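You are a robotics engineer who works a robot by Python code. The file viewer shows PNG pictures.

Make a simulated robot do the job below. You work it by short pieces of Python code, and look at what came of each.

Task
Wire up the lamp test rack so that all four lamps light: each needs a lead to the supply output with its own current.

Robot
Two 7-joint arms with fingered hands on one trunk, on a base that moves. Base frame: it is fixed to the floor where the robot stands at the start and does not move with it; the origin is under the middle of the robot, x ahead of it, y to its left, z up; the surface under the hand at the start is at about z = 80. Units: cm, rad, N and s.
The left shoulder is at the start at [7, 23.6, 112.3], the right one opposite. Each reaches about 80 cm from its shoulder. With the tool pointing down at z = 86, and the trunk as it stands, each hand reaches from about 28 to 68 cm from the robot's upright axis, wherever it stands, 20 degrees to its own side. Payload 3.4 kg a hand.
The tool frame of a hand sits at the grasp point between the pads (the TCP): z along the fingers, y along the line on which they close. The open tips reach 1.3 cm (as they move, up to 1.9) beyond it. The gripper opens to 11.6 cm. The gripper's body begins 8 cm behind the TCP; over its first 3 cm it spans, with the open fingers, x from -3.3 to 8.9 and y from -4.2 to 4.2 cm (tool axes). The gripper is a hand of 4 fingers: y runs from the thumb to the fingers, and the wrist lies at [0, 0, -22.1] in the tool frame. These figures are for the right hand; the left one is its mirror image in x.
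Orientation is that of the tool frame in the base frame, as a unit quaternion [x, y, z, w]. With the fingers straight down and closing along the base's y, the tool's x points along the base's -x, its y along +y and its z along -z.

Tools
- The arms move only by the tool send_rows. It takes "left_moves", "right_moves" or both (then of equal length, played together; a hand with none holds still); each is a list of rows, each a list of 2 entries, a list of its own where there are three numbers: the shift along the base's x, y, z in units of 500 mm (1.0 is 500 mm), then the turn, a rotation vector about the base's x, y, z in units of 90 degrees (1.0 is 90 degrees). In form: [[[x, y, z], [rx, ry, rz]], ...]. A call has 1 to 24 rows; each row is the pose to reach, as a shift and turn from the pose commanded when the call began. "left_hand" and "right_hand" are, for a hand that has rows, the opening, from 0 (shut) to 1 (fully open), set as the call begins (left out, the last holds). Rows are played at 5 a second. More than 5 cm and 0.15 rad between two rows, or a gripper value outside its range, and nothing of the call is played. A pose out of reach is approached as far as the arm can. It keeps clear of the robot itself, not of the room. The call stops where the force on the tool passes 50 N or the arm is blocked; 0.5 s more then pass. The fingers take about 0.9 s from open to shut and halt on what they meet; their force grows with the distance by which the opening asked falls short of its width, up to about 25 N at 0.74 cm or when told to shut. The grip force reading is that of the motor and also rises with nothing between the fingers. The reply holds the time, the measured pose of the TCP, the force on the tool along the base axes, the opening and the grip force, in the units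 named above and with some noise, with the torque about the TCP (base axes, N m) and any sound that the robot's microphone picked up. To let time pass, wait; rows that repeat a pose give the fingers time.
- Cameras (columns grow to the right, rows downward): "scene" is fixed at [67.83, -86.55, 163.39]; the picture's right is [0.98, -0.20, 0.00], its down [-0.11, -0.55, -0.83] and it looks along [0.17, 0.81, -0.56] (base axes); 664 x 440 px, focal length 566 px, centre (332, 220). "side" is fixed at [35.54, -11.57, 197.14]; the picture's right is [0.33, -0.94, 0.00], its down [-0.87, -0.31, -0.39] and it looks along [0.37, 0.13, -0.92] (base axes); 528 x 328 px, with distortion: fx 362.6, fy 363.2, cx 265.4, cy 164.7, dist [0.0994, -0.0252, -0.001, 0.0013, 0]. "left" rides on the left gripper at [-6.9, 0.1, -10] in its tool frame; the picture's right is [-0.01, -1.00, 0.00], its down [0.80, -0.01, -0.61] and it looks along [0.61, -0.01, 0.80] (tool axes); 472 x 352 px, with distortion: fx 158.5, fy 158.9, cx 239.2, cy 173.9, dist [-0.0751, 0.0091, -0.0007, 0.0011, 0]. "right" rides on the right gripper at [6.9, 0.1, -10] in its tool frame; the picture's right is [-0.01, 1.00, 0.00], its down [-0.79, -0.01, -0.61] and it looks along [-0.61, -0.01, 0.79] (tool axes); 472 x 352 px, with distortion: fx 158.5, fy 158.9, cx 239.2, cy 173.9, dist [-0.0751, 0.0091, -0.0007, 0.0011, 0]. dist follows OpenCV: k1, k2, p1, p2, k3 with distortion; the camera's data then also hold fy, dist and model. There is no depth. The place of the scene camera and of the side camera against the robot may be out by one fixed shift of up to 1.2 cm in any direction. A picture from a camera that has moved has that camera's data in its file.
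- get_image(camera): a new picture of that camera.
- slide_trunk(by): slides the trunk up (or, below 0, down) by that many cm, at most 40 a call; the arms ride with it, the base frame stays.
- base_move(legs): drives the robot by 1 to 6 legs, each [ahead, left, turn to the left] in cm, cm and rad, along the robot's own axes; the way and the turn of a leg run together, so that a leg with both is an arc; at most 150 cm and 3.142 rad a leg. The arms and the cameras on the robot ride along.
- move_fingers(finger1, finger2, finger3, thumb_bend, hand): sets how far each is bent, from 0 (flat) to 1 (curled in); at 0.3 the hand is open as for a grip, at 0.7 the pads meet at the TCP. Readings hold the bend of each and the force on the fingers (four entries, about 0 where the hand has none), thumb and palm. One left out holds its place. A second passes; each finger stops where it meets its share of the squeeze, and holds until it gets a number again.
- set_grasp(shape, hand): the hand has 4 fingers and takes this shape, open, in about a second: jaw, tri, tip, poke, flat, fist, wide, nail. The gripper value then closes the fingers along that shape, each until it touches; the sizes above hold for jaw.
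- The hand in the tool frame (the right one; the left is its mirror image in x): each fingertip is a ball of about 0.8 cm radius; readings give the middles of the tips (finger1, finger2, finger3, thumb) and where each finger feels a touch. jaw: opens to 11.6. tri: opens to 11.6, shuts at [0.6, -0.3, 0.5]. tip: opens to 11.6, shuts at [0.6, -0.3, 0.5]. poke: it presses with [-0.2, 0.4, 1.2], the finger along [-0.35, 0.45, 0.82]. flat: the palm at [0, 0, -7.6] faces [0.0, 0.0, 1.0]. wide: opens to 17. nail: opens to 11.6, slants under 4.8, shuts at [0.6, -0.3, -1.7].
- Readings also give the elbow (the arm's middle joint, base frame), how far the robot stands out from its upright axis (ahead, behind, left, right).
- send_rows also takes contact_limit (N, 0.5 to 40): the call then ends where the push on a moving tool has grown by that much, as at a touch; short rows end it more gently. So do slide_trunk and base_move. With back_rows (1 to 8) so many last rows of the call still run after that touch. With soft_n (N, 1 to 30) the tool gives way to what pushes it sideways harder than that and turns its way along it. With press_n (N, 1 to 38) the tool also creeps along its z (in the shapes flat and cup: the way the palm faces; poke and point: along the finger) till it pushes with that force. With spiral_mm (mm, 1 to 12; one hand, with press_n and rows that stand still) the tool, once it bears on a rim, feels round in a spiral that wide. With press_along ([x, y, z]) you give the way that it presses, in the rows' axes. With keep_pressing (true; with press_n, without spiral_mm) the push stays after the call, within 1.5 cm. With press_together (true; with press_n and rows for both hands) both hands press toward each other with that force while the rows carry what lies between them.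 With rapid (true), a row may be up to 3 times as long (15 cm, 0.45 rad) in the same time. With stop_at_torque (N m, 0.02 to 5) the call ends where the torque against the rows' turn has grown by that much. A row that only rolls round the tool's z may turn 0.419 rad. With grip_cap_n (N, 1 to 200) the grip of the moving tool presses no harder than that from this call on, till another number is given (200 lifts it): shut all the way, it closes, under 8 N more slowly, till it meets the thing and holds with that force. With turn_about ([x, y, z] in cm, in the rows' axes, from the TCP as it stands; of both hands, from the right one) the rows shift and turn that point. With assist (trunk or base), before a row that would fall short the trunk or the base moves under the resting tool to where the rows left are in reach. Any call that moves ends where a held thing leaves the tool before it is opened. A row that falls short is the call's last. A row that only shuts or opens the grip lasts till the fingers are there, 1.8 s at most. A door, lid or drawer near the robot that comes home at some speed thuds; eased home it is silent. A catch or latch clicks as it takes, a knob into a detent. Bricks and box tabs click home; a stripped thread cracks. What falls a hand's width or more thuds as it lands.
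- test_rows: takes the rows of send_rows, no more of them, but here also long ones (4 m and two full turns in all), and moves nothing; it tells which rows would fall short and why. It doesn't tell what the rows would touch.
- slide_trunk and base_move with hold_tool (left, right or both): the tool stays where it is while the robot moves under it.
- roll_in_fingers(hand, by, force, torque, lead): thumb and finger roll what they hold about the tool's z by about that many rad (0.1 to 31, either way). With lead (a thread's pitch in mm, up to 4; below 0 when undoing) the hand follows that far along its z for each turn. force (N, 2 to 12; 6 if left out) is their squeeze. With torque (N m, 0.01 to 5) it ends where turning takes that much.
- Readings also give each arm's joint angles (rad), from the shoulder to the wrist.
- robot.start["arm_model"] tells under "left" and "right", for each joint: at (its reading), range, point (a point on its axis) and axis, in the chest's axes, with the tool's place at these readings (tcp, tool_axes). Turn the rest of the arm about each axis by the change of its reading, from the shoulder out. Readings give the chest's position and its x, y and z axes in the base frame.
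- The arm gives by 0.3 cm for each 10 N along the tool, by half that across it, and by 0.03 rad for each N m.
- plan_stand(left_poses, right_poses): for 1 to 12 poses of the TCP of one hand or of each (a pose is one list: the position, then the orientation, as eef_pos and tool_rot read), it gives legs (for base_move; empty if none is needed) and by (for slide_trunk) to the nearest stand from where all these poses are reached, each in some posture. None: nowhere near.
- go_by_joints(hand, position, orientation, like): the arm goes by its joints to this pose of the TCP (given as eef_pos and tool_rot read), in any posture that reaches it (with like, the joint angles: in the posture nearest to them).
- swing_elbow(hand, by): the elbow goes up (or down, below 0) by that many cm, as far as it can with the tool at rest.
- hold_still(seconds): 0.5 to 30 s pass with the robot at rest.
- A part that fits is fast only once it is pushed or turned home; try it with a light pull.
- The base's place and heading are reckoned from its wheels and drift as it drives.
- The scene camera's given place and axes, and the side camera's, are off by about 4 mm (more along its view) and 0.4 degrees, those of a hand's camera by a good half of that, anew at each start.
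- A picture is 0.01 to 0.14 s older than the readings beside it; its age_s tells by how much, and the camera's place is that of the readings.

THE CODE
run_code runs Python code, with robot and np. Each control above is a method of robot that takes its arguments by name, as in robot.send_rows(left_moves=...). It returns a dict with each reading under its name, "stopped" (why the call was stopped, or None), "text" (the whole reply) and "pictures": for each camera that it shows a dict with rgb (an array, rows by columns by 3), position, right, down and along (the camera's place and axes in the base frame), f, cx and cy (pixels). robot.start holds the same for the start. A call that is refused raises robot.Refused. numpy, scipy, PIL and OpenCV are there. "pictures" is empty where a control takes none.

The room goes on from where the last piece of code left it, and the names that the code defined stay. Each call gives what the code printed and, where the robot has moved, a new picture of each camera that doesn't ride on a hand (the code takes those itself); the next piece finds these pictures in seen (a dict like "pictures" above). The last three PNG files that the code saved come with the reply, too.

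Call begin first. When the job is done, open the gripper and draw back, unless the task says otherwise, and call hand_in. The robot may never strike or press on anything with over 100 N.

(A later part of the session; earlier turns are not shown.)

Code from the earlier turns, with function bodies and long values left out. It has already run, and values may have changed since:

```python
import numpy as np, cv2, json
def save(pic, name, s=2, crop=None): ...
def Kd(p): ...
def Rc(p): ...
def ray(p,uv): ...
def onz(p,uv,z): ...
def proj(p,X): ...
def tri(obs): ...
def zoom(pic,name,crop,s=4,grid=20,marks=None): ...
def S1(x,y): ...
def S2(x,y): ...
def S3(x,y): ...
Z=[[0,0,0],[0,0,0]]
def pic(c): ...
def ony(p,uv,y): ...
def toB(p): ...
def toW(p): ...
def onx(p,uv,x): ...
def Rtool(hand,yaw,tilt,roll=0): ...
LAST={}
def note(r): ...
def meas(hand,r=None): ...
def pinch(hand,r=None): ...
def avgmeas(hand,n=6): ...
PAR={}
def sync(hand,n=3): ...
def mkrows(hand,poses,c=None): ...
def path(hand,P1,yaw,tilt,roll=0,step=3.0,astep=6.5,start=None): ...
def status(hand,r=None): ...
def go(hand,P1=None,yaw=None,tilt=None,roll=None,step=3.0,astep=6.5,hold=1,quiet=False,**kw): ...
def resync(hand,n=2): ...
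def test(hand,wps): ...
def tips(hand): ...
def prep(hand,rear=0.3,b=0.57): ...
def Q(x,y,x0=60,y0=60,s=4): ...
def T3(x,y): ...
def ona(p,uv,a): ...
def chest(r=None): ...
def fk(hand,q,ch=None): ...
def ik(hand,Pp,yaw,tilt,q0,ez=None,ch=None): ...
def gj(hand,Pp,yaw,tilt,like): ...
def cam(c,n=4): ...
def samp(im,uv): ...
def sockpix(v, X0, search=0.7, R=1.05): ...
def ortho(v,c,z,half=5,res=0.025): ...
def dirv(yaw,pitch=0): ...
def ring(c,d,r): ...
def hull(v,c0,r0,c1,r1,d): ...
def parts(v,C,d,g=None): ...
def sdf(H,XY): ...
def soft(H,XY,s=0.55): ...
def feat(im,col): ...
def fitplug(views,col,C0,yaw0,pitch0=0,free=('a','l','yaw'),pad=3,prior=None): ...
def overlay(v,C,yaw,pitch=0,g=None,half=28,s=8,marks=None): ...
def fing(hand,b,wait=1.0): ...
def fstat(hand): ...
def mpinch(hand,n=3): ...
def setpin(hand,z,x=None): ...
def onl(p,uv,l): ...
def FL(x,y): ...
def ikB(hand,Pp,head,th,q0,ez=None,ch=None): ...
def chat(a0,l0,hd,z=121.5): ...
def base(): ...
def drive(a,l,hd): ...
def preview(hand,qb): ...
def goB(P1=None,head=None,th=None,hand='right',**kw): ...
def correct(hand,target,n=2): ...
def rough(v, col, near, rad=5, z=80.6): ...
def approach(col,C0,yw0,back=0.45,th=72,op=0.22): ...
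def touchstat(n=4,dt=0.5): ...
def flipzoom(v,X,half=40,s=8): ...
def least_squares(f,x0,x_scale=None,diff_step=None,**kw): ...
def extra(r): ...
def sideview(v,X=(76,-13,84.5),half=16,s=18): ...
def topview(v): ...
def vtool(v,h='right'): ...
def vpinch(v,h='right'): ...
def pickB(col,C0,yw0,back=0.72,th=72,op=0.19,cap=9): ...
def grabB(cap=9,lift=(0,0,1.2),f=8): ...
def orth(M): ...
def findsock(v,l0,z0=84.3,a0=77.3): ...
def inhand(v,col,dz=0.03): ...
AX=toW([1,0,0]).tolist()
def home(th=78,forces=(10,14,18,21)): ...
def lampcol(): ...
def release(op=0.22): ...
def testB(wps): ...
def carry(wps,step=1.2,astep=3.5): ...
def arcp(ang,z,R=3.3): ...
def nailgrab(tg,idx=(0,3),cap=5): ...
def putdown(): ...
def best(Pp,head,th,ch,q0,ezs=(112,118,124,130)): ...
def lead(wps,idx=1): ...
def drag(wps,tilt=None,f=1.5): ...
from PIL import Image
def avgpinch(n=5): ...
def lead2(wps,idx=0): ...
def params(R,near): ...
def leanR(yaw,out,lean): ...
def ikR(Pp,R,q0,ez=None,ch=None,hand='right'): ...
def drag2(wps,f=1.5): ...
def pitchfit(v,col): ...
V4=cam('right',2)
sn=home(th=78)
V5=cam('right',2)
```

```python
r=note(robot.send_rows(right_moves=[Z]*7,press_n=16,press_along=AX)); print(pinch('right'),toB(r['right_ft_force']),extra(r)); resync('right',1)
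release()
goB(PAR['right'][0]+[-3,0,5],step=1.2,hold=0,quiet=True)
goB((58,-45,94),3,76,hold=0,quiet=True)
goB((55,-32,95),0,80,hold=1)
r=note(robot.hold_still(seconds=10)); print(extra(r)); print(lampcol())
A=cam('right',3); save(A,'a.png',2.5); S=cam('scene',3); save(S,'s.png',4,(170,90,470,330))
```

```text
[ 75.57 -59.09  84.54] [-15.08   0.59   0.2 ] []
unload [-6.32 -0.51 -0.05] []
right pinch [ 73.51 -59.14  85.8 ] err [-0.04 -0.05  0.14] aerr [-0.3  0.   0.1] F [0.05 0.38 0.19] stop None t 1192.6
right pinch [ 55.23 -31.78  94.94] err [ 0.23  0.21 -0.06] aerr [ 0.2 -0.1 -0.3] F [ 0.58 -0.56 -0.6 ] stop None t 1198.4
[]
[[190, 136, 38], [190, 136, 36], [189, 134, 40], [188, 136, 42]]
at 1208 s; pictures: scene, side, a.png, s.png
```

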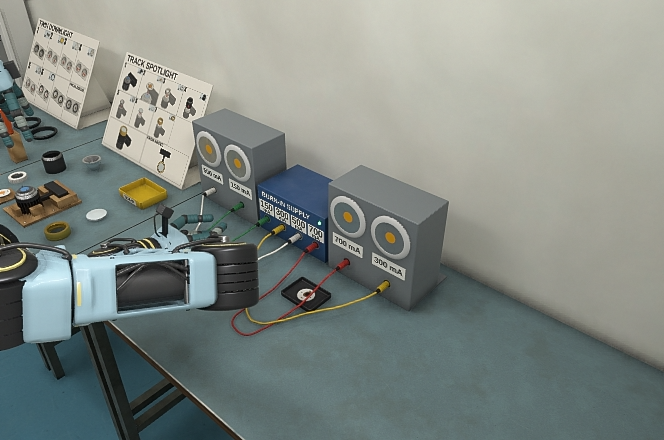

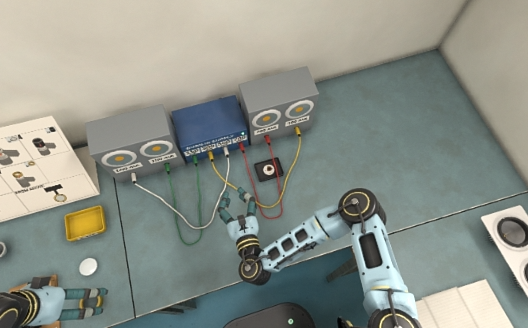

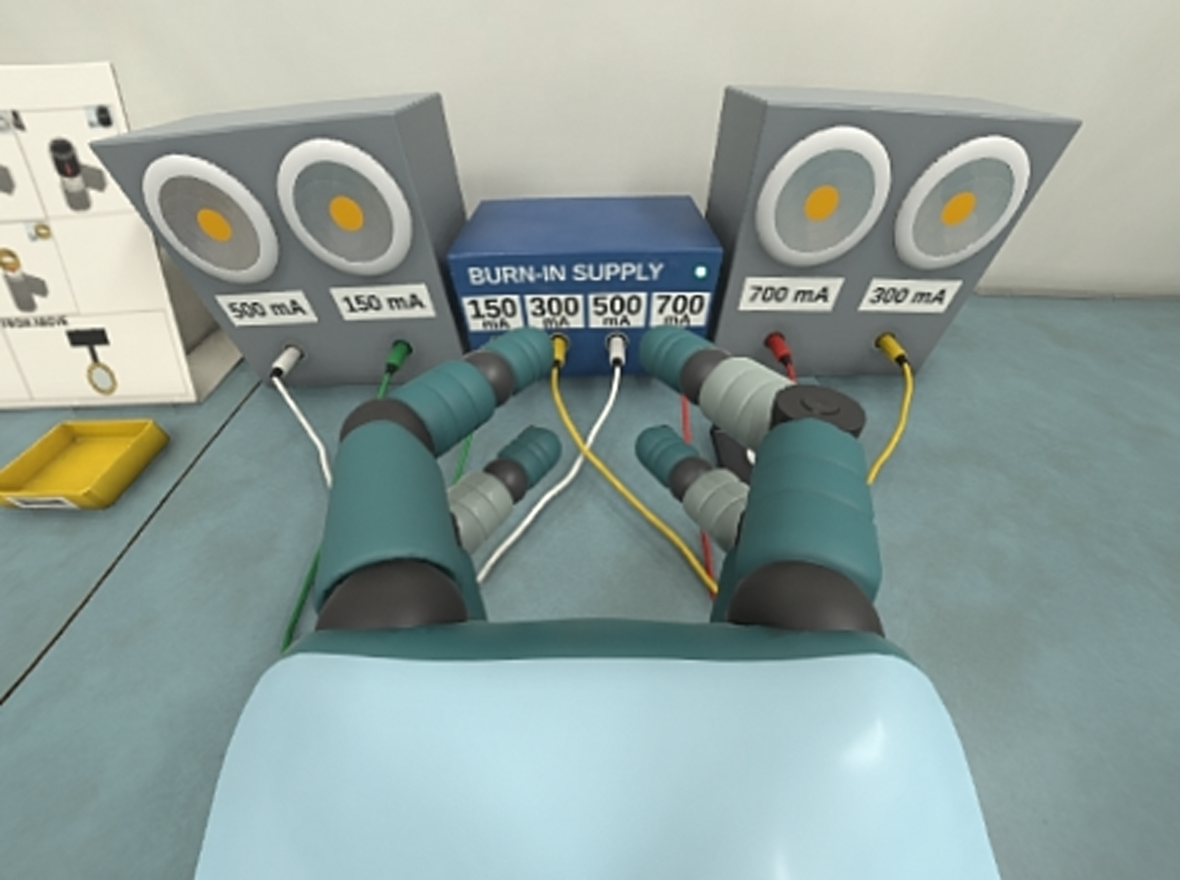

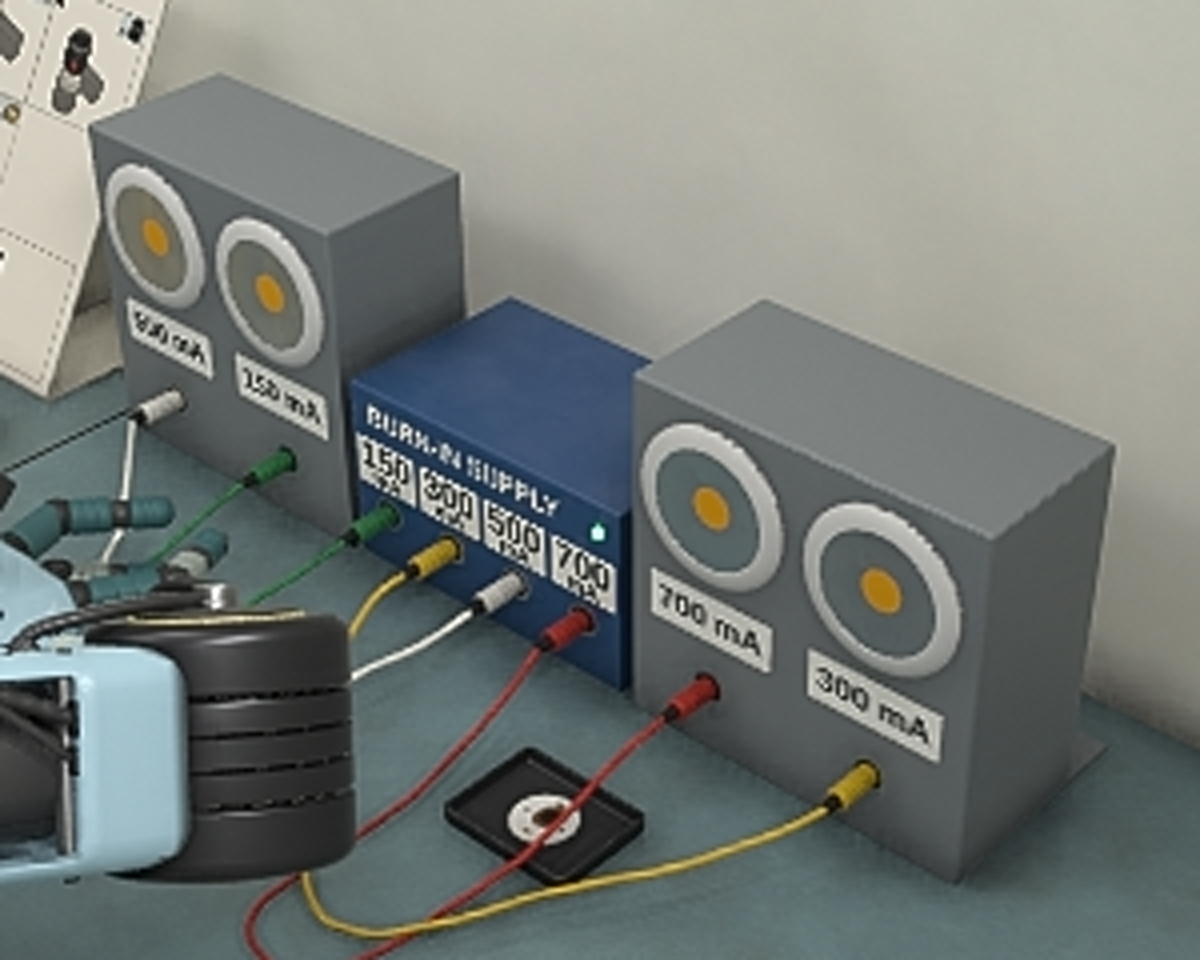

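```python
st=robot.start['pictures']; print(st.keys()); print(robot.start['text'][:1500])
s0=st['scene']['rgb']; d0=st['side']['rgb']; S=cam('scene',4); D=cam('side',4)
def cr(im,c,s): return cv2.resize(np.asarray(im)[c[1]:c[3],c[0]:c[2]].astype(np.uint8),None,fx=s,fy=s,interpolation=cv2.INTER_CUBIC)
Image.fromarray(np.hstack([cr(s0,(180,100,460,320),2.5),cr(S['rgb'],(180,100,460,320),2.5)])).save('s.png')
Image.fromarray(np.vstack([cr(d0,(80,60,330,200),4),cr(D['rgb'],(80,60,330,200),4)])).save('d.png')
for x,y in [(209,149),(237,163),(348,217),(390,238),(320,223)]:
    print((x,y),s0[y-1:y+2,x-1:x+2].reshape(-1,3).mean(0).round(0),S['rgb'][y-1:y+2,x-1:x+2].reshape(-1,3).mean(0).round(0),' ring',s0[y+7:y+10,x-1:x+2].reshape(-1,3).mean(0).round(0),S['rgb'][y+7:y+10,x-1:x+2].reshape(-1,3).mean(0).round(0))
```

```text
dict_keys(['scene', 'right', 'left', 'side'])
time_s: 0.0
left_eef_pos: [38.61, 14.22, 119.54]
left_tool_rot: [-0.001, 1.0, 0.001, -0.001]
left_ft_force: [0.6, -0.7, -0.4]
left_torque: [-0.01, 0.04, 0.0]
left_grip_width: 11.59
left_finger_force: 0.1
left_shape: jaw
left_bend: [0.3, 0.3, 0.3, 0.3]
left_finger forces: [0.0, 0.0, 0.0, 0.0, 0.0, 0.0]
left_fingertips: [[-1.87, 6.59, 0.5], [1.9, 6.57, 0.48], [1.91, -6.59, 0.51], [-1.86, -6.56, 0.57]]
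left_joint angles: [2.253, 0.641, -1.473, 1.618, -0.953, 2.011, -0.421]
left_elbow: [25.19, 37.68, 127.35]
right_eef_pos: [53.41, -19.96, 123.51]
right_tool_rot: [0.001, 1.0, 0.0, -0.001]
right_ft_force: [0.0, 0.0, -0.1]
right_torque: [0.01, -0.03, -0.02]
right_grip_width: 11.59
right_finger_force: 0.1
right_shape: jaw
right_bend: [0.3, 0.3, 0.3, 0.3]
right_finger forces: [0.0, 0.0, 0.0, 0.0, 0.0, 0.1]
right_fingertips: [[1.88, 6.61, 0.53], [-1.88, 6.57, 0.55], [-1.94, -6.61, 0.48], [1.92, -6.58, 0.5]]
right_joint angles: [2.388, 0.166, -2.26, 0.564, -0.733, 2.007, 1.871]
right_elbow: [27.04, -25.79, 130.97]
trunk travel left (down, up): [-62.9, 31.1]
robot x, y, heading: [-0.12, -0.2, 0.002]
stands out: [57.9, 26.3, 44.4, 33.2]
chest position: [0.29, 0.09, 112.22]
chest axes: [[1.0, 0.0, -0.0028], [0.0, 1.0, -0.0002], [0.0028, 0.0002, 1.0]]
(209, 149) [159. 115.  29.] [170. 123.  31.]  ring [106. 104.  92.] [109. 107.  94.]
(237, 163) [155. 110.  24.] [173. 124.  25.]  ring [100. 104.  96.] [106. 109. 101.]
(348, 217) [168. 119.  18.] [170. 119.  16.]  ring [ 88. 103. 103.] [ 87.  99. 100.]
(390, 238) [166. 118.  17.] [169. 119.  16.]  ring [ 92. 105. 104.] [82. 90. 91.]
(320, 223) [143. 187. 183.] [143. 188. 184.]  ring [123. 127. 125.] [128. 130. 129.]
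at 1208 s; pictures: s.png, d.png
```

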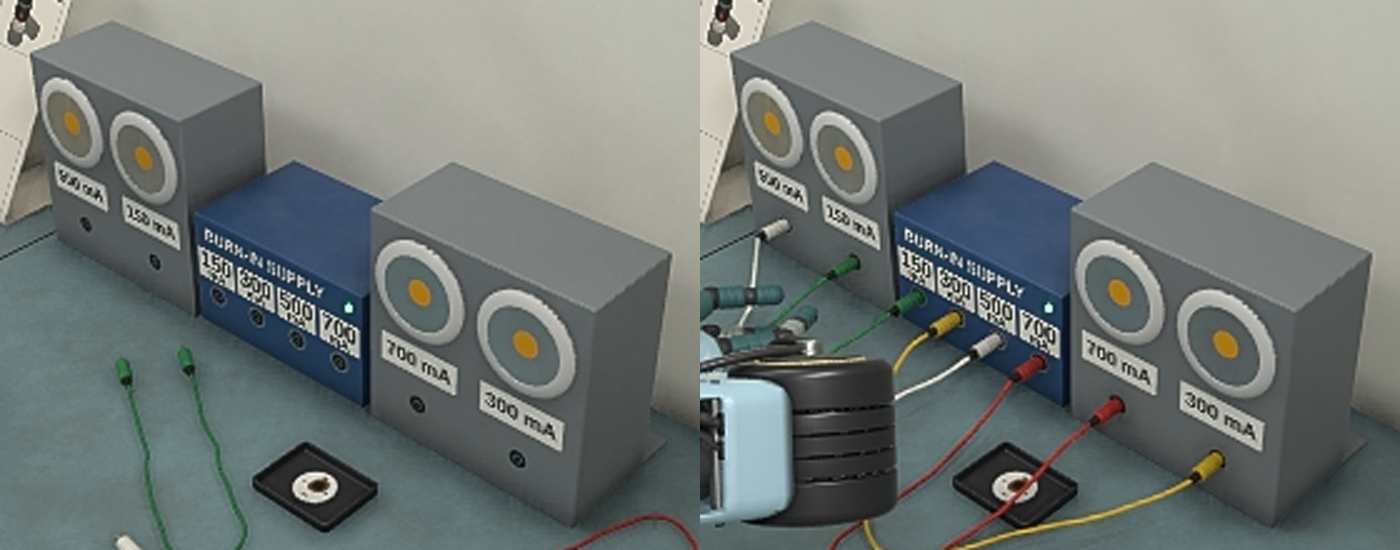

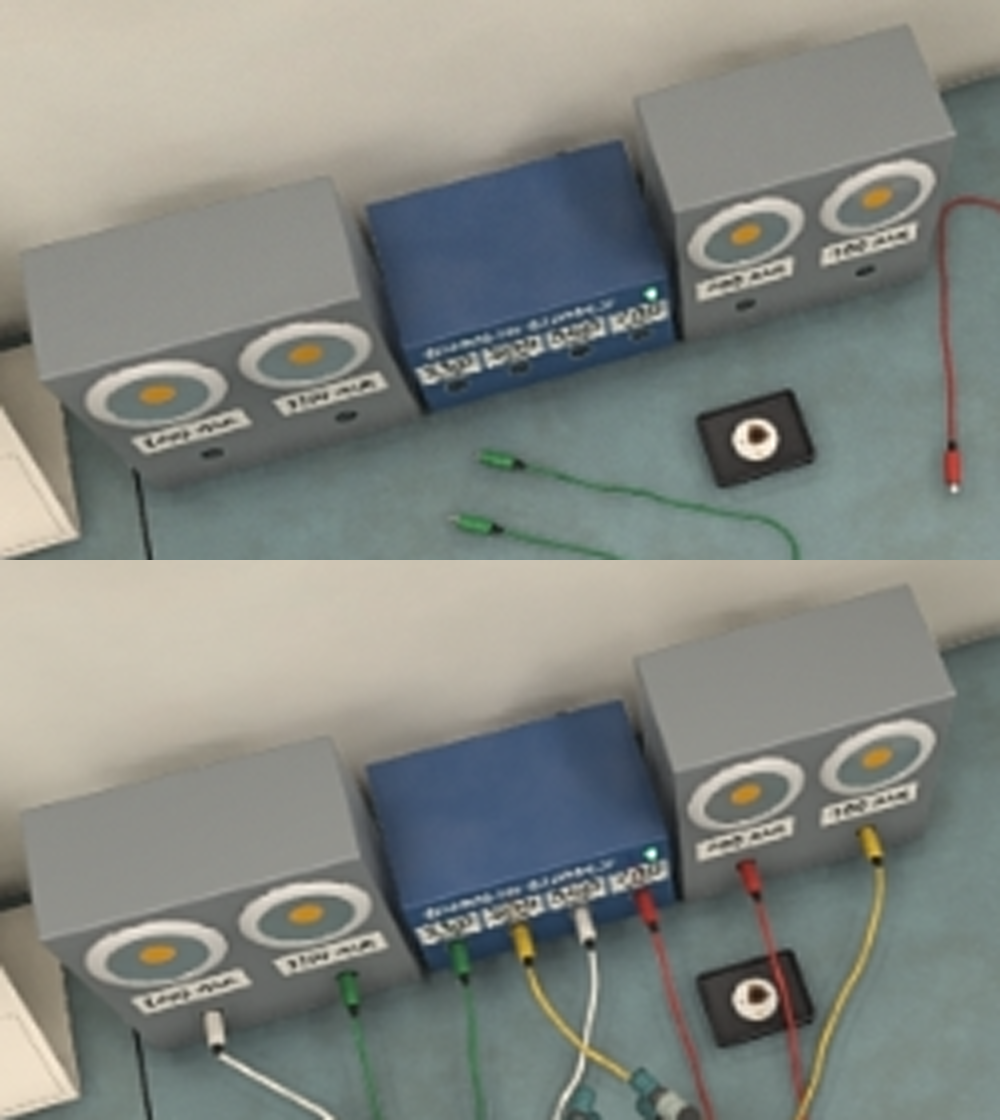

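```python
D=cam('side',8); Image.fromarray(cr(D['rgb'],(165,75,255,135),10)).save('d.png')
r=go('right',(58,-40,104),160,-60,0,hold=0,quiet=True); print(r['right_joint angles'])
test('right',[((70,-34,110),150,-50),((78,-32,110),140,-40)])
print(chest()[0],base(),PAR['left'])
```

```text
[1.742, 0.485, -1.861, 2.066, 0.63, -1.723, -2.751]
3 right hand would fall short: row 3 (row 3: joint 7 at its end (1 is at the shoulder); short by 7.9 cm and 0.227 rad; no clear posture reaches the last pose from here; it does with the base 20.0 cm ahead and 0.0 to the left; with assist the robot looks for a place from which the rows are in reach)
right fingertips at the last pose, as now bent (base frame): [[84.3, 19.4, 112.3], [81.4, 19.4, 110.0], [81.6, 23.6, 110.0], [84.5, 23.5, 112.3]]
[  5.11 -28.76 120.82] (np.float64(5.102304046949273), np.float64(-28.937660468885262), np.float64(0.07845753334252785)) (array([ 40.21,   6.12, 113.24]), np.float64(-24.92322792294951), np.float64(9.780655392728931), np.float64(-0.2277220847202426))
at 1211 s; pictures: scene, side, d.png
```

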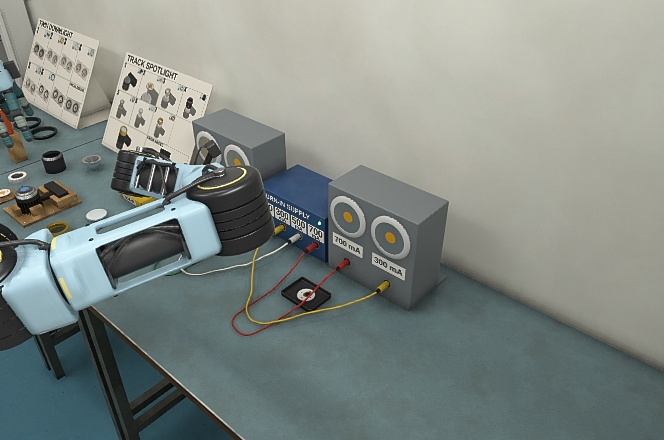

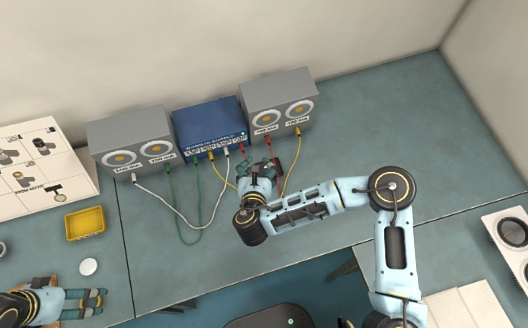

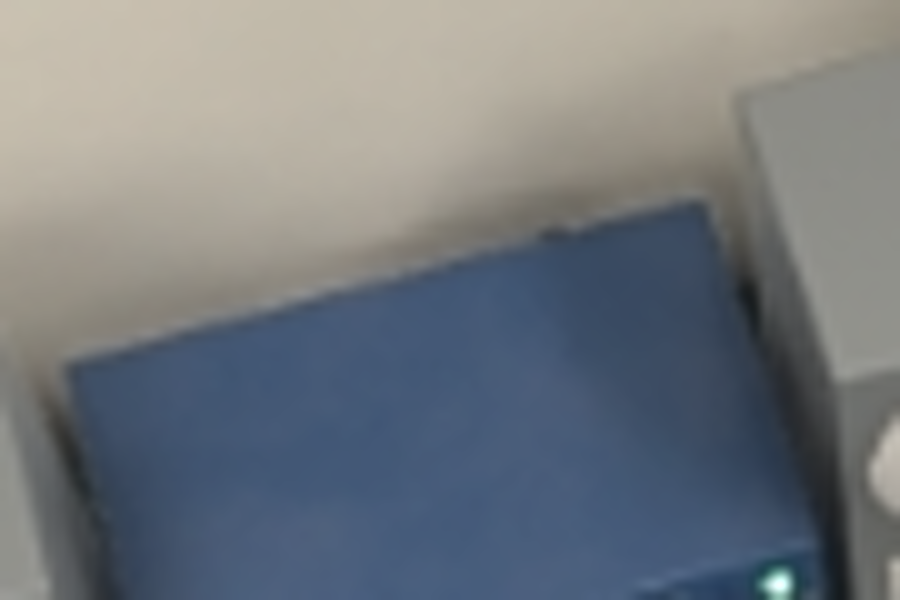

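```python
r=go('right',(55,-40,109),135,-38,0,hold=0,quiet=True)
drive(23,-29,0)
test('right',[((84,-30,108),135,-38)])
r=go('right',(84,-30,108),135,-38,0,step=2,hold=2); print(r['right_joint angles'],toB(r['right_elbow']))
A=cam('right',4); save(A,'a.png',2.5)
```

```text
base [ 22.64 -29.14  -0.18] None
{'right': (array([ 73.  , -40.14, 108.91]), np.float64(134.80052501158838), np.float64(-38.40868447308359), np.float64(0.18035622968879497)), 'left': (array([ 58.11,   5.99, 113.34]), np.float64(-25.27624911027578), np.float64(9.99983543284157), np.float64(-0.3354958075635217))}
2 every row is in reach
right fingertips at the last pose, as now bent (base frame): [[87.7, 24.1, 110.3], [84.6, 24.5, 108.1], [85.2, 28.6, 108.1], [88.2, 28.2, 110.3]]
right pinch [ 84.04 -29.81 107.97] err [ 0.03  0.19 -0.03] aerr [-0.2  0.1 -0.3] F [ 0.64  0.28 -0.05] stop None t 1220.9
[1.834, -0.223, -1.838, 0.759, 1.325, -1.642, -3.0] [ 54.82 -44.29 127.03]
at 1221 s; pictures: scene, side, a.png
```

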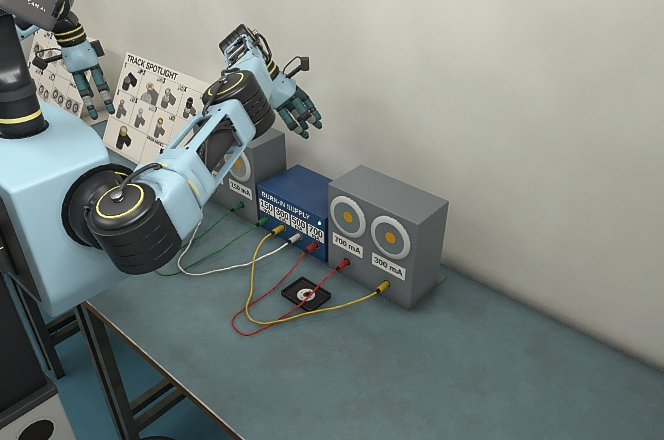

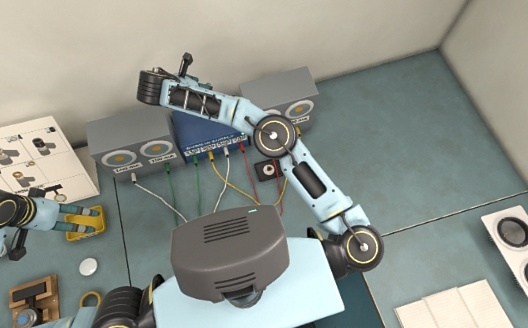

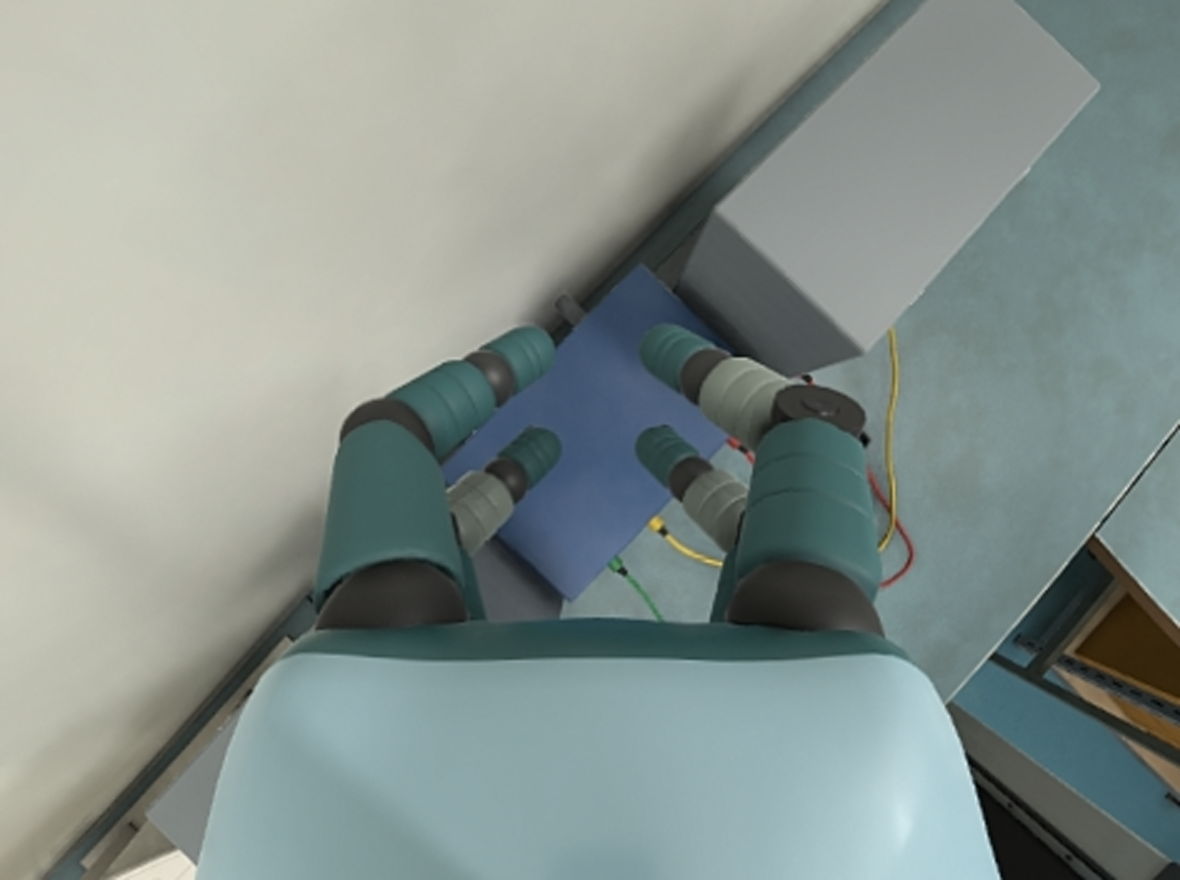

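```python
note(robot.send_rows(right_moves=[Z]*6,right_hand=0.8))
A=cam('right',6); im=zoom(A,None,(130,70,330,260),5,0).astype(float); Image.fromarray(np.clip(255*(im/255)**0.7,0,255).astype(np.uint8)).save('a.png')
```

```text
at 1223 s; pictures: scene, side, a.png
```

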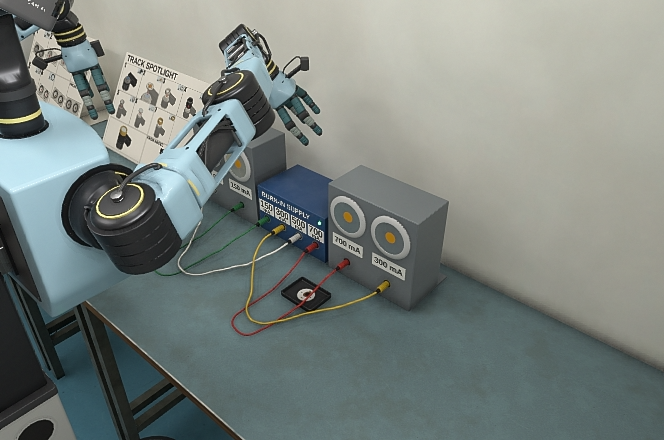

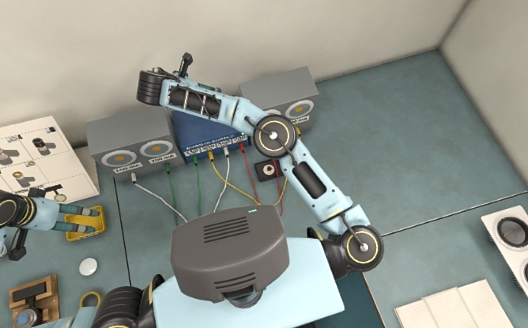

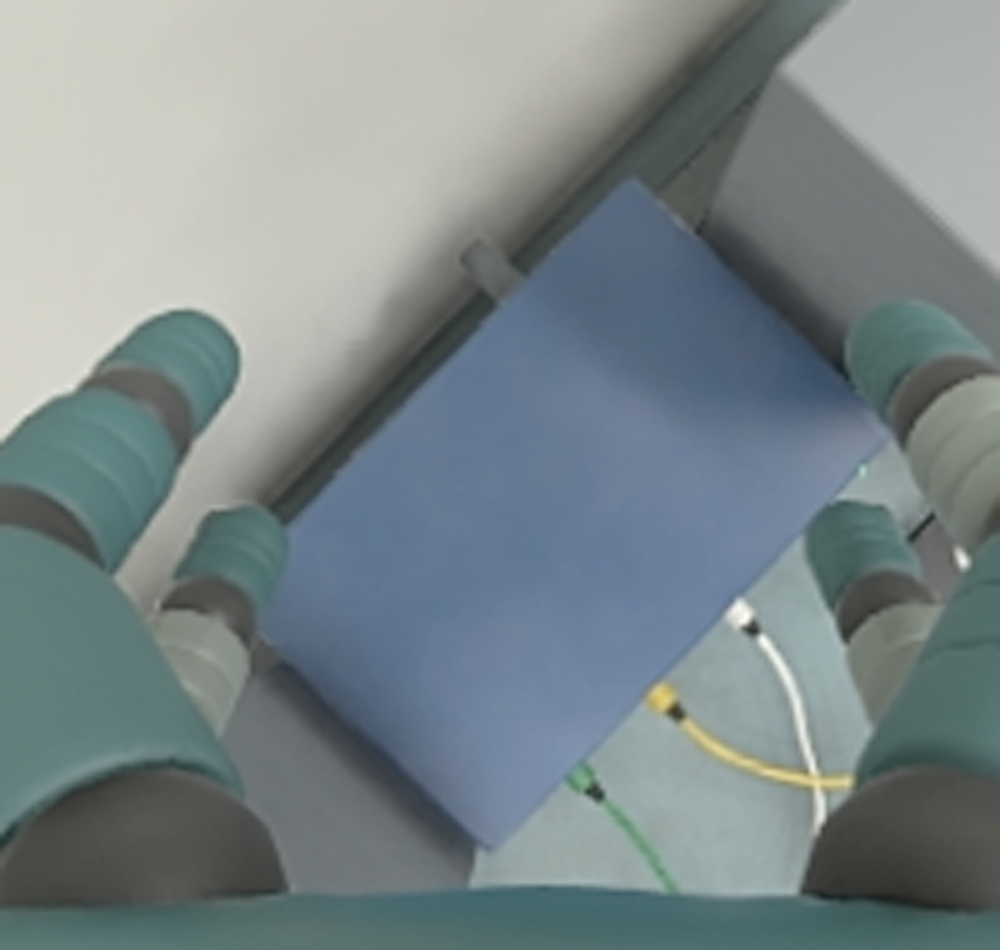

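```python
note(robot.send_rows(right_moves=[Z]*5,right_hand=0.22))
r=go('right',(70,-40,109),135,-38,0,step=2,hold=0,quiet=True)
drive(6,-33,0)
```

```text
base [  6.34 -32.66  -0.56] None
{'right': (array([ 53.62, -43.62, 109.03]), np.float64(134.47405186187953), np.float64(-37.93148081160885), np.float64(0.10258514641094504)), 'left': (array([ 42.15,   2.15, 113.24]), np.float64(-25.61574143306561), np.float64(9.890170451645757), np.float64(-0.29447442856770084))}
at 1232 s; pictures: scene, side
```

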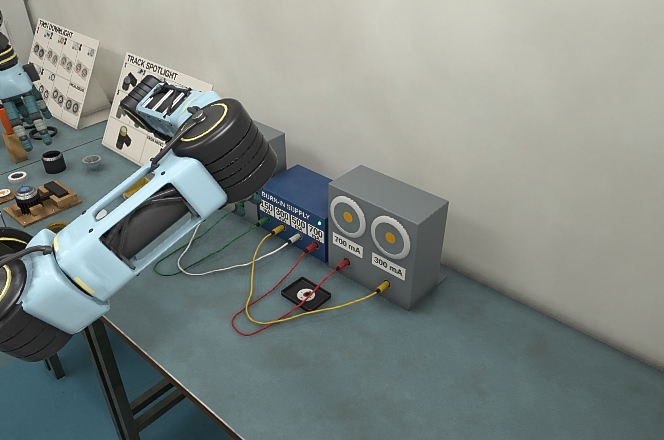

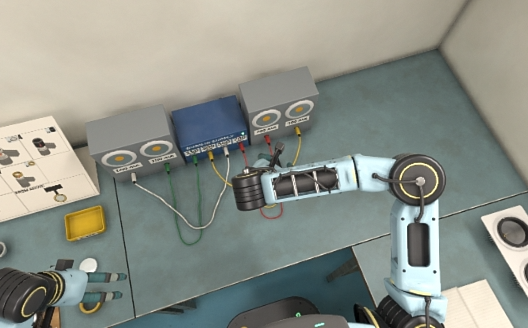

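```python
HEARD=[]
def note(r):
    LAST['r']=r
    for l in r['text'].split('\n'):
        if l.startswith('heard'): HEARD.append((r.get('time_s'),l)); print('  >>',r.get('time_s'),l)
    return r
go('right',(58,-41,96),155,-58,0,hold=0,quiet=True)
r=goB((65,-39.2,89),0,78,hold=0,quiet=True)
r=goB((72.5,-39.2,86.2),0,78,step=1.2,hold=3); print(r['right_joint angles'])
A=cam('right',3); C,yw,pt,q=fitplug([A],'red',(75.9,-39.0,84.5),0.01,free=('a','l'))
print(vpinch(A)); Image.fromarray(overlay(A,C,0,half=40,s=8)).save('p.png'); save(A,'a.png',2)
```

```text
right pinch [ 72.45 -39.36  86.1 ] err [-0.05 -0.16 -0.1 ] aerr [0.2 0.1 0. ] F [ 0.17 -0.01 -0.07] stop None t 1238.6
[1.361, 0.173, -2.248, 1.286, -0.127, -1.145, -2.417]
{'a': 75.86, 'l': -38.83} rms 0.142
[ 72.42 -39.31  85.96]
at 1239 s; pictures: scene, side, p.png, a.png
```

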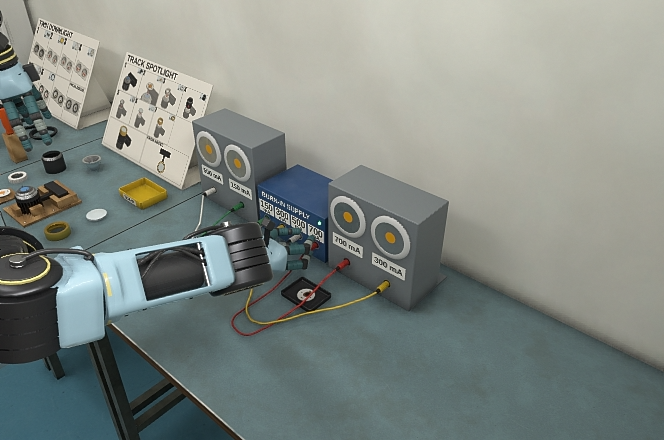

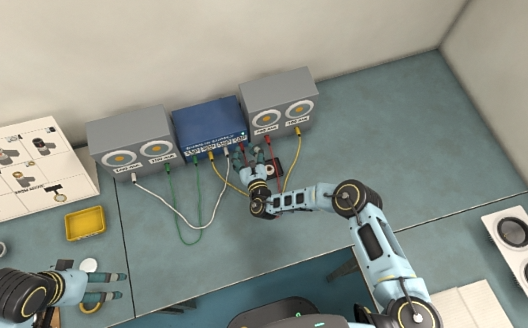

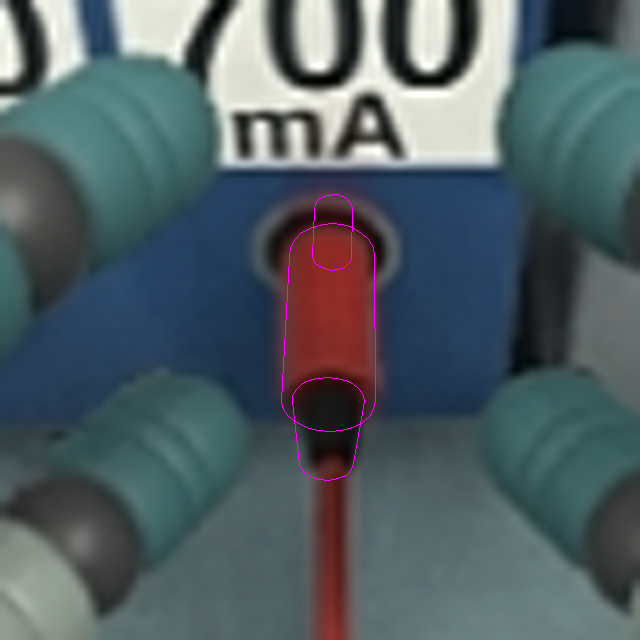

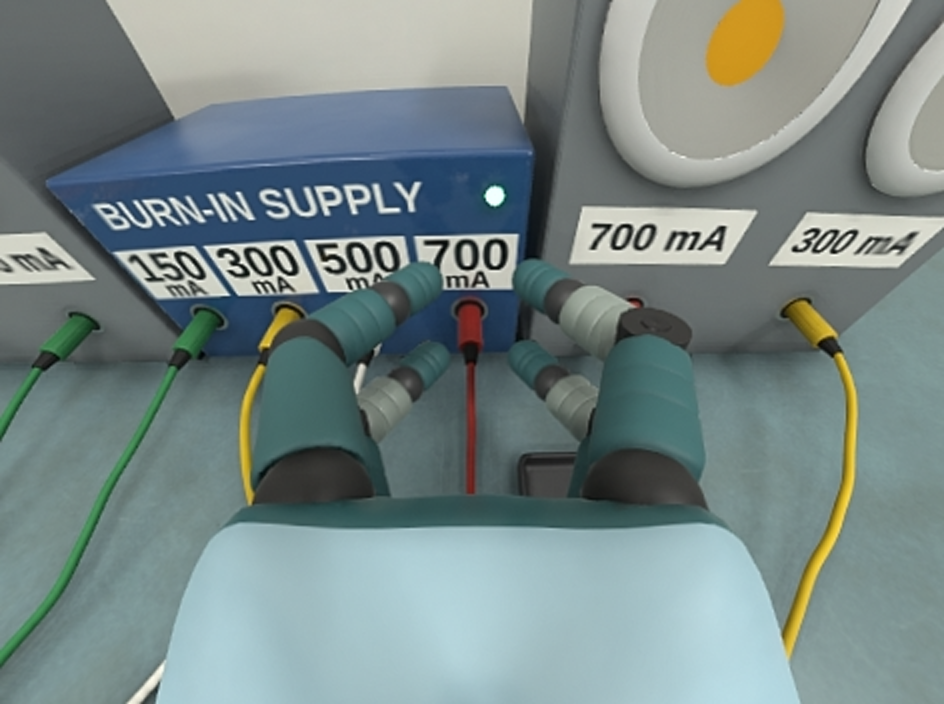

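```python
d=np.array([75.1,C[1],84.5])-vpinch(A)
r=goB(PAR['right'][0]+d*[0.5,1,1],step=0.5,hold=0,quiet=True)
r=goB(PAR['right'][0]+d*[0.5,0,0],step=0.3,hold=3); fstat('right')
A=cam('right',3); C,yw,pt,q=fitplug([A],'red',(75.9,C[1],84.5),0.01,free=('a','l')); print(vpinch(A))
r=goB(PAR['right'][0]+[0,C[1]-vpinch(A)[1],0],step=0.3,hold=2)
A1=cam('right',2)
r=note(robot.send_rows(right_moves=[Z]*8,right_hand=0.0,grip_cap_n=14)); fstat('right')
A2=cam('right',2); Image.fromarray(np.hstack([topview(A1),topview(A2)])).save('p.png')
```

```text
right pinch [ 75.2  -38.73  84.78] err [ 0.03 -0.02  0.04] aerr [0.3 0.3 0. ] F [ 0.42  0.46 -0.22] stop None t 1241.8
tips [-1.91  2.1   0.58 -1.92 -2.1   0.5 ] bend [0.61, 0.61, 0.61, 0.61] ff [0.1, 0.0, 0.0, 0.0, 0.0, 0.0] touch None F [ 0.42  0.46 -0.22]
{'a': 75.79, 'l': -38.89} rms 0.128
[ 75.21 -38.83  84.57]
right pinch [ 75.2  -38.73  84.78] err [0.03 0.04 0.04] aerr [0.2 0.2 0.1] F [0.07 0.07 0.27] stop None t 1242.5
tips [-1.9   1.23  0.44 -1.89 -1.15  0.29] bend [0.72, 0.67, 0.68, 0.72] ff [0.0, 12.6, 12.0, 0.1, 0.0, 0.0] touch [None, [-1.89, 0.67, 0.47], [-2.05, -0.63, 0.57], None] F [ 0.55 -0.28  0.12]
at 1246 s; pictures: scene, side, p.png
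```

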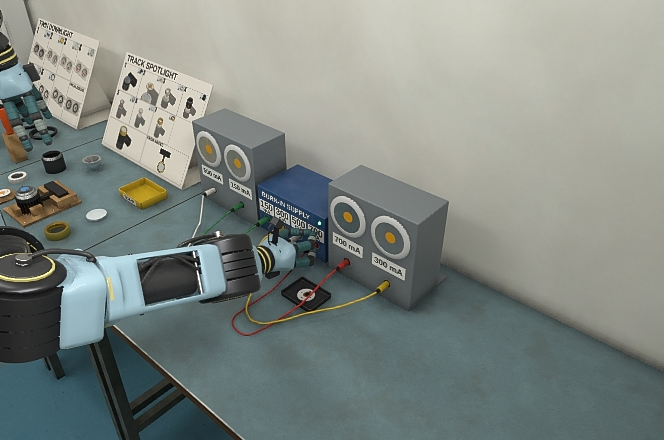

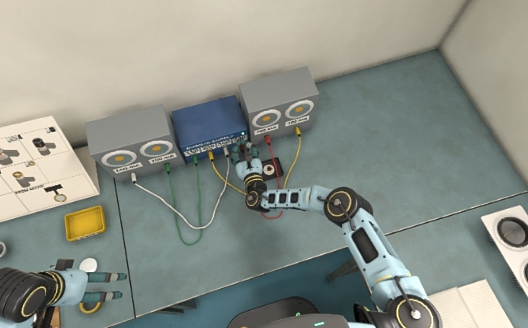

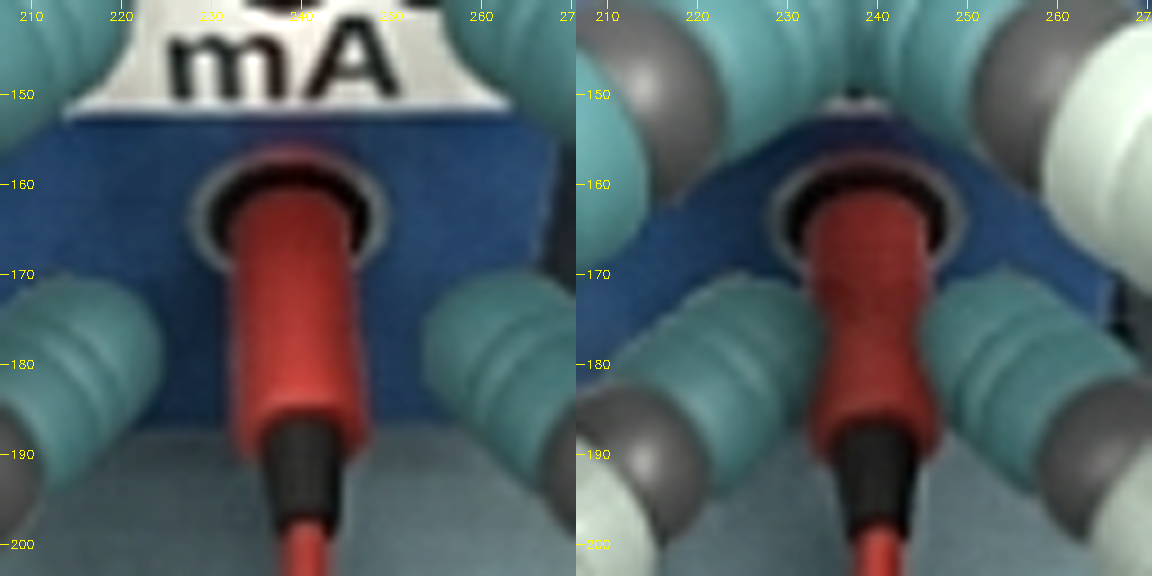

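```python
P0s=PAR['right'][0].copy(); pk=0
for i in range(1,11):
    r=goB(P0s-[0.1*i,0,0],step=0.2,hold=2,quiet=True)
    F=toB(r.get('right_mean force',r['right_ft_force'])); print(i,pinch('right'),F.round(1),r['right_finger forces'][1:3]); pk=max(pk,F[0])
    if r['stopped'] or F[0]>15 or (pk>4 and F[0]<pk-3): break
A2=cam('right',2); Image.fromarray(topview(A2)).save('p.png'); print(lampcol())
```

```text
1 [ 75.18 -38.7   84.83] [ 4.2  0.2 -0.6] [11.8, 11.6]
2 [ 75.23 -38.85  84.83] [ 7.2  0.9 -0.6] [10.9, 11.5]
3 [ 75.22 -38.88  84.83] [ 7.2  1.5 -1.2] [10.9, 11.5]
4 [ 75.09 -38.87  84.73] [ 9.   1.3 -0.8] [10.7, 11.4]
5 [ 75.03 -38.85  84.73] [ 9.2  0.2 -1.1] [10.6, 11.1]
6 [ 74.47 -38.78  84.69] [ 1.8  0.4 -0.2] [12.4, 12.1]
[[190, 136, 38], [190, 136, 38], [185, 132, 38], [186, 134, 42]]
at 1250 s; pictures: scene, side, p.png
```

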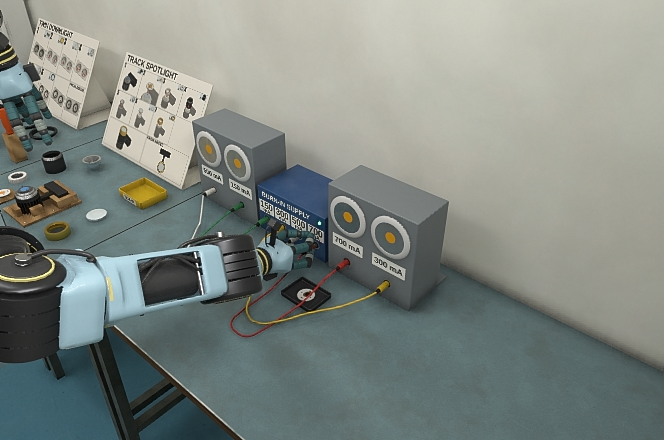

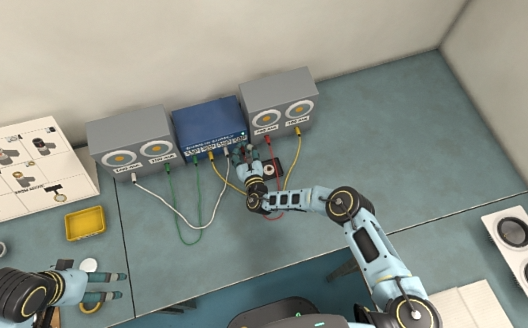

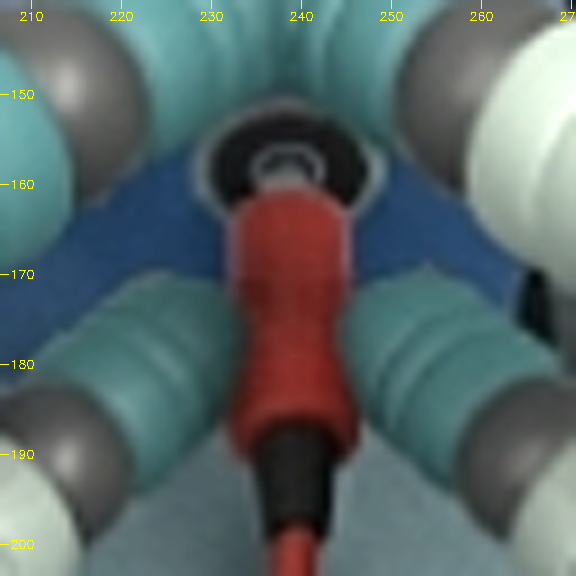

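```python
r=note(robot.send_rows(right_moves=[Z]*22,press_n=16,press_along=AX)); print(pinch('right'),toB(r['right_ft_force']),extra(r)); fstat('right')
A2=cam('right',2); print(lampcol())
r=note(robot.send_rows(right_moves=[Z]*14,press_n=26,press_along=AX)); print(pinch('right'),toB(r['right_ft_force']),extra(r)); fstat('right')
A3=cam('right',2); Image.fromarray(np.hstack([topview(A2),topview(A3)])).save('p.png'); print(lampcol()); resync('right',1)
```

```text
>> 1254.9 heard: snap
[ 75.65 -38.95  84.7 ] [-15.81  -2.36   0.2 ] ['heard: snap']
tips [-1.88  1.21  0.4  -1.89 -1.16  0.41] bend [0.72, 0.68, 0.68, 0.72] ff [0.1, 15.3, 15.1, 0.0, 0.0, 0.0] touch [None, [-1.98, 0.69, 0.44], [-2.02, -0.56, 0.56], None] F [-12.24  -0.84   0.59]
[[188, 134, 37], [189, 136, 37], [186, 132, 38], [185, 134, 41]]
[ 75.69 -38.94  84.69] [-26.55  -5.16   0.2 ] []
tips [-1.88  1.21  0.4  -1.89 -1.16  0.41] bend [0.72, 0.68, 0.68, 0.73] ff [0.0, 16.0, 15.4, 0.0, 0.0, 0.0] touch [None, [-1.98, 0.65, 0.39], [-1.96, -0.61, 0.48], None] F [-24.35  -3.72  -0.09]
[[190, 136, 38], [190, 136, 38], [185, 132, 38], [187, 135, 42]]
at 1258 s; pictures: scene, side, p.png
```

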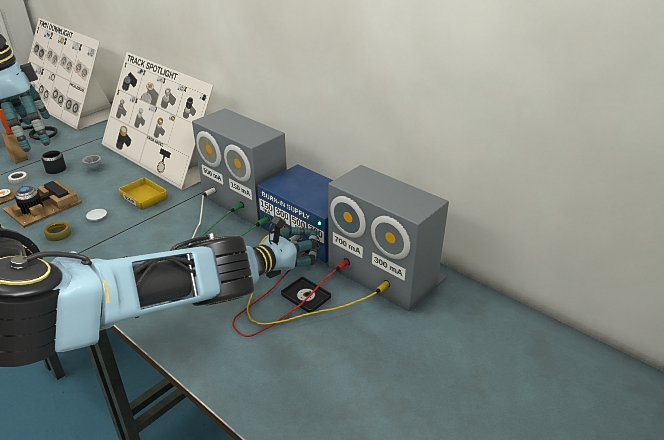

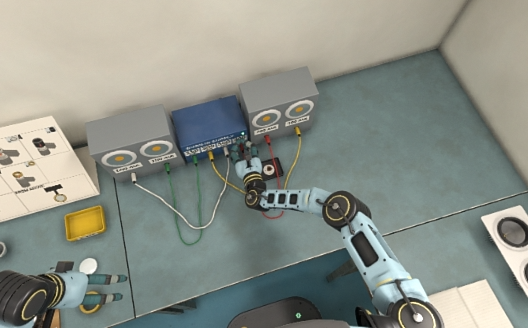

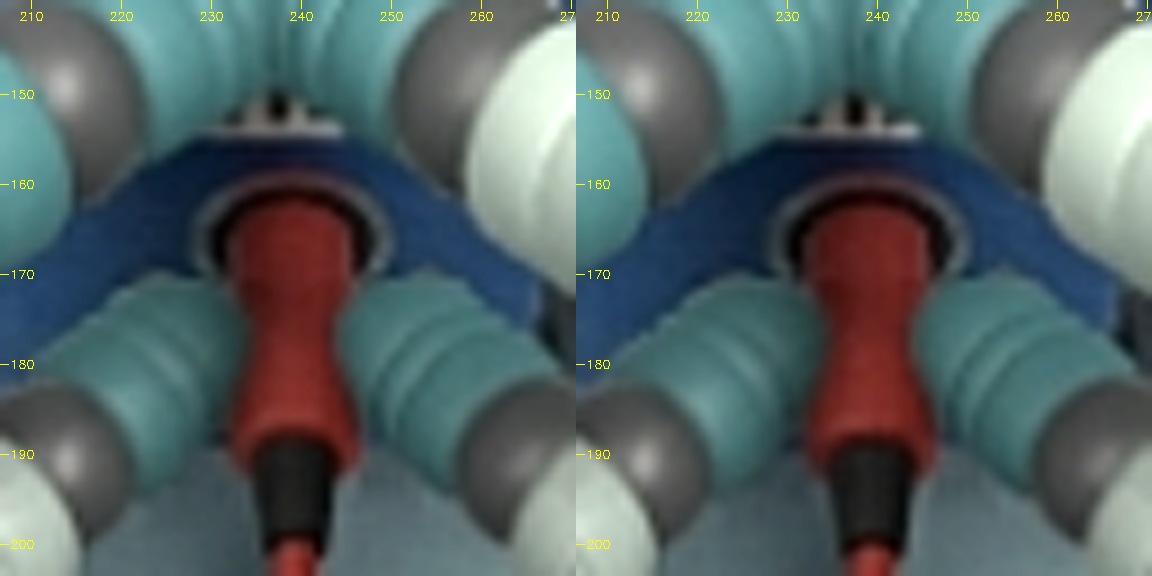

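```python
r=note(robot.send_rows(right_moves=[Z]*8,press_n=1.5,press_along=AX)); print(toB(r['right_ft_force']))
release()
goB(PAR['right'][0]+[-3,0,5],step=1.2,hold=0,quiet=True)
goB((58,-38,98),0,78,hold=0,quiet=True)
note(robot.send_rows(right_moves=[Z]*6,right_hand=1.0,grip_cap_n=200))
drive(-10,-31,0)
r=note(robot.hold_still(seconds=20)); print(extra(r),lampcol(),r['right_grip_width'],r['left_grip_width'],pinch('right'),pinch('left'))
A=cam('right',3); save(A,'a.png',2.5); S=cam('scene',3); D=cam('side',3)
Image.fromarray(np.vstack([cr(d0,(0,0,528,328),2),cr(D['rgb'],(0,0,528,328),2)])).save('d.png')
Image.fromarray(np.vstack([cr(s0,(0,0,664,440),1.6),cr(S['rgb'],(0,0,664,440),1.6)])).save('s.png')
```

```text
[-2.7  -0.09  0.6 ]
unload [-1.41  0.49  0.42] []
right pinch [ 73.76 -38.91  85.57] err [ 0.17 -0.07  0.01] aerr [ 0.1 -0.   0.1] F [-0.19  0.17 -0.11] stop None t 1265.1
base [ -9.84 -30.91   0.35] None
{'right': (array([ 41.58, -35.41,  98.27]), np.float64(181.26173302578707), np.float64(-77.88535679679039), np.float64(0.006871906422888453)), 'left': (array([ 25.39,   4.33, 113.23]), np.float64(-24.696231131215328), np.float64(9.778111491862795), np.float64(-0.24709068997978106))}
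[] [[192, 137, 38], [192, 138, 39], [190, 135, 38], [189, 136, 42]] 11.52 11.59 [ 41.58 -35.41  98.27] [ 25.38   4.33 113.23]
at 1295 s; pictures: scene, side, a.png, d.png, s.png
```

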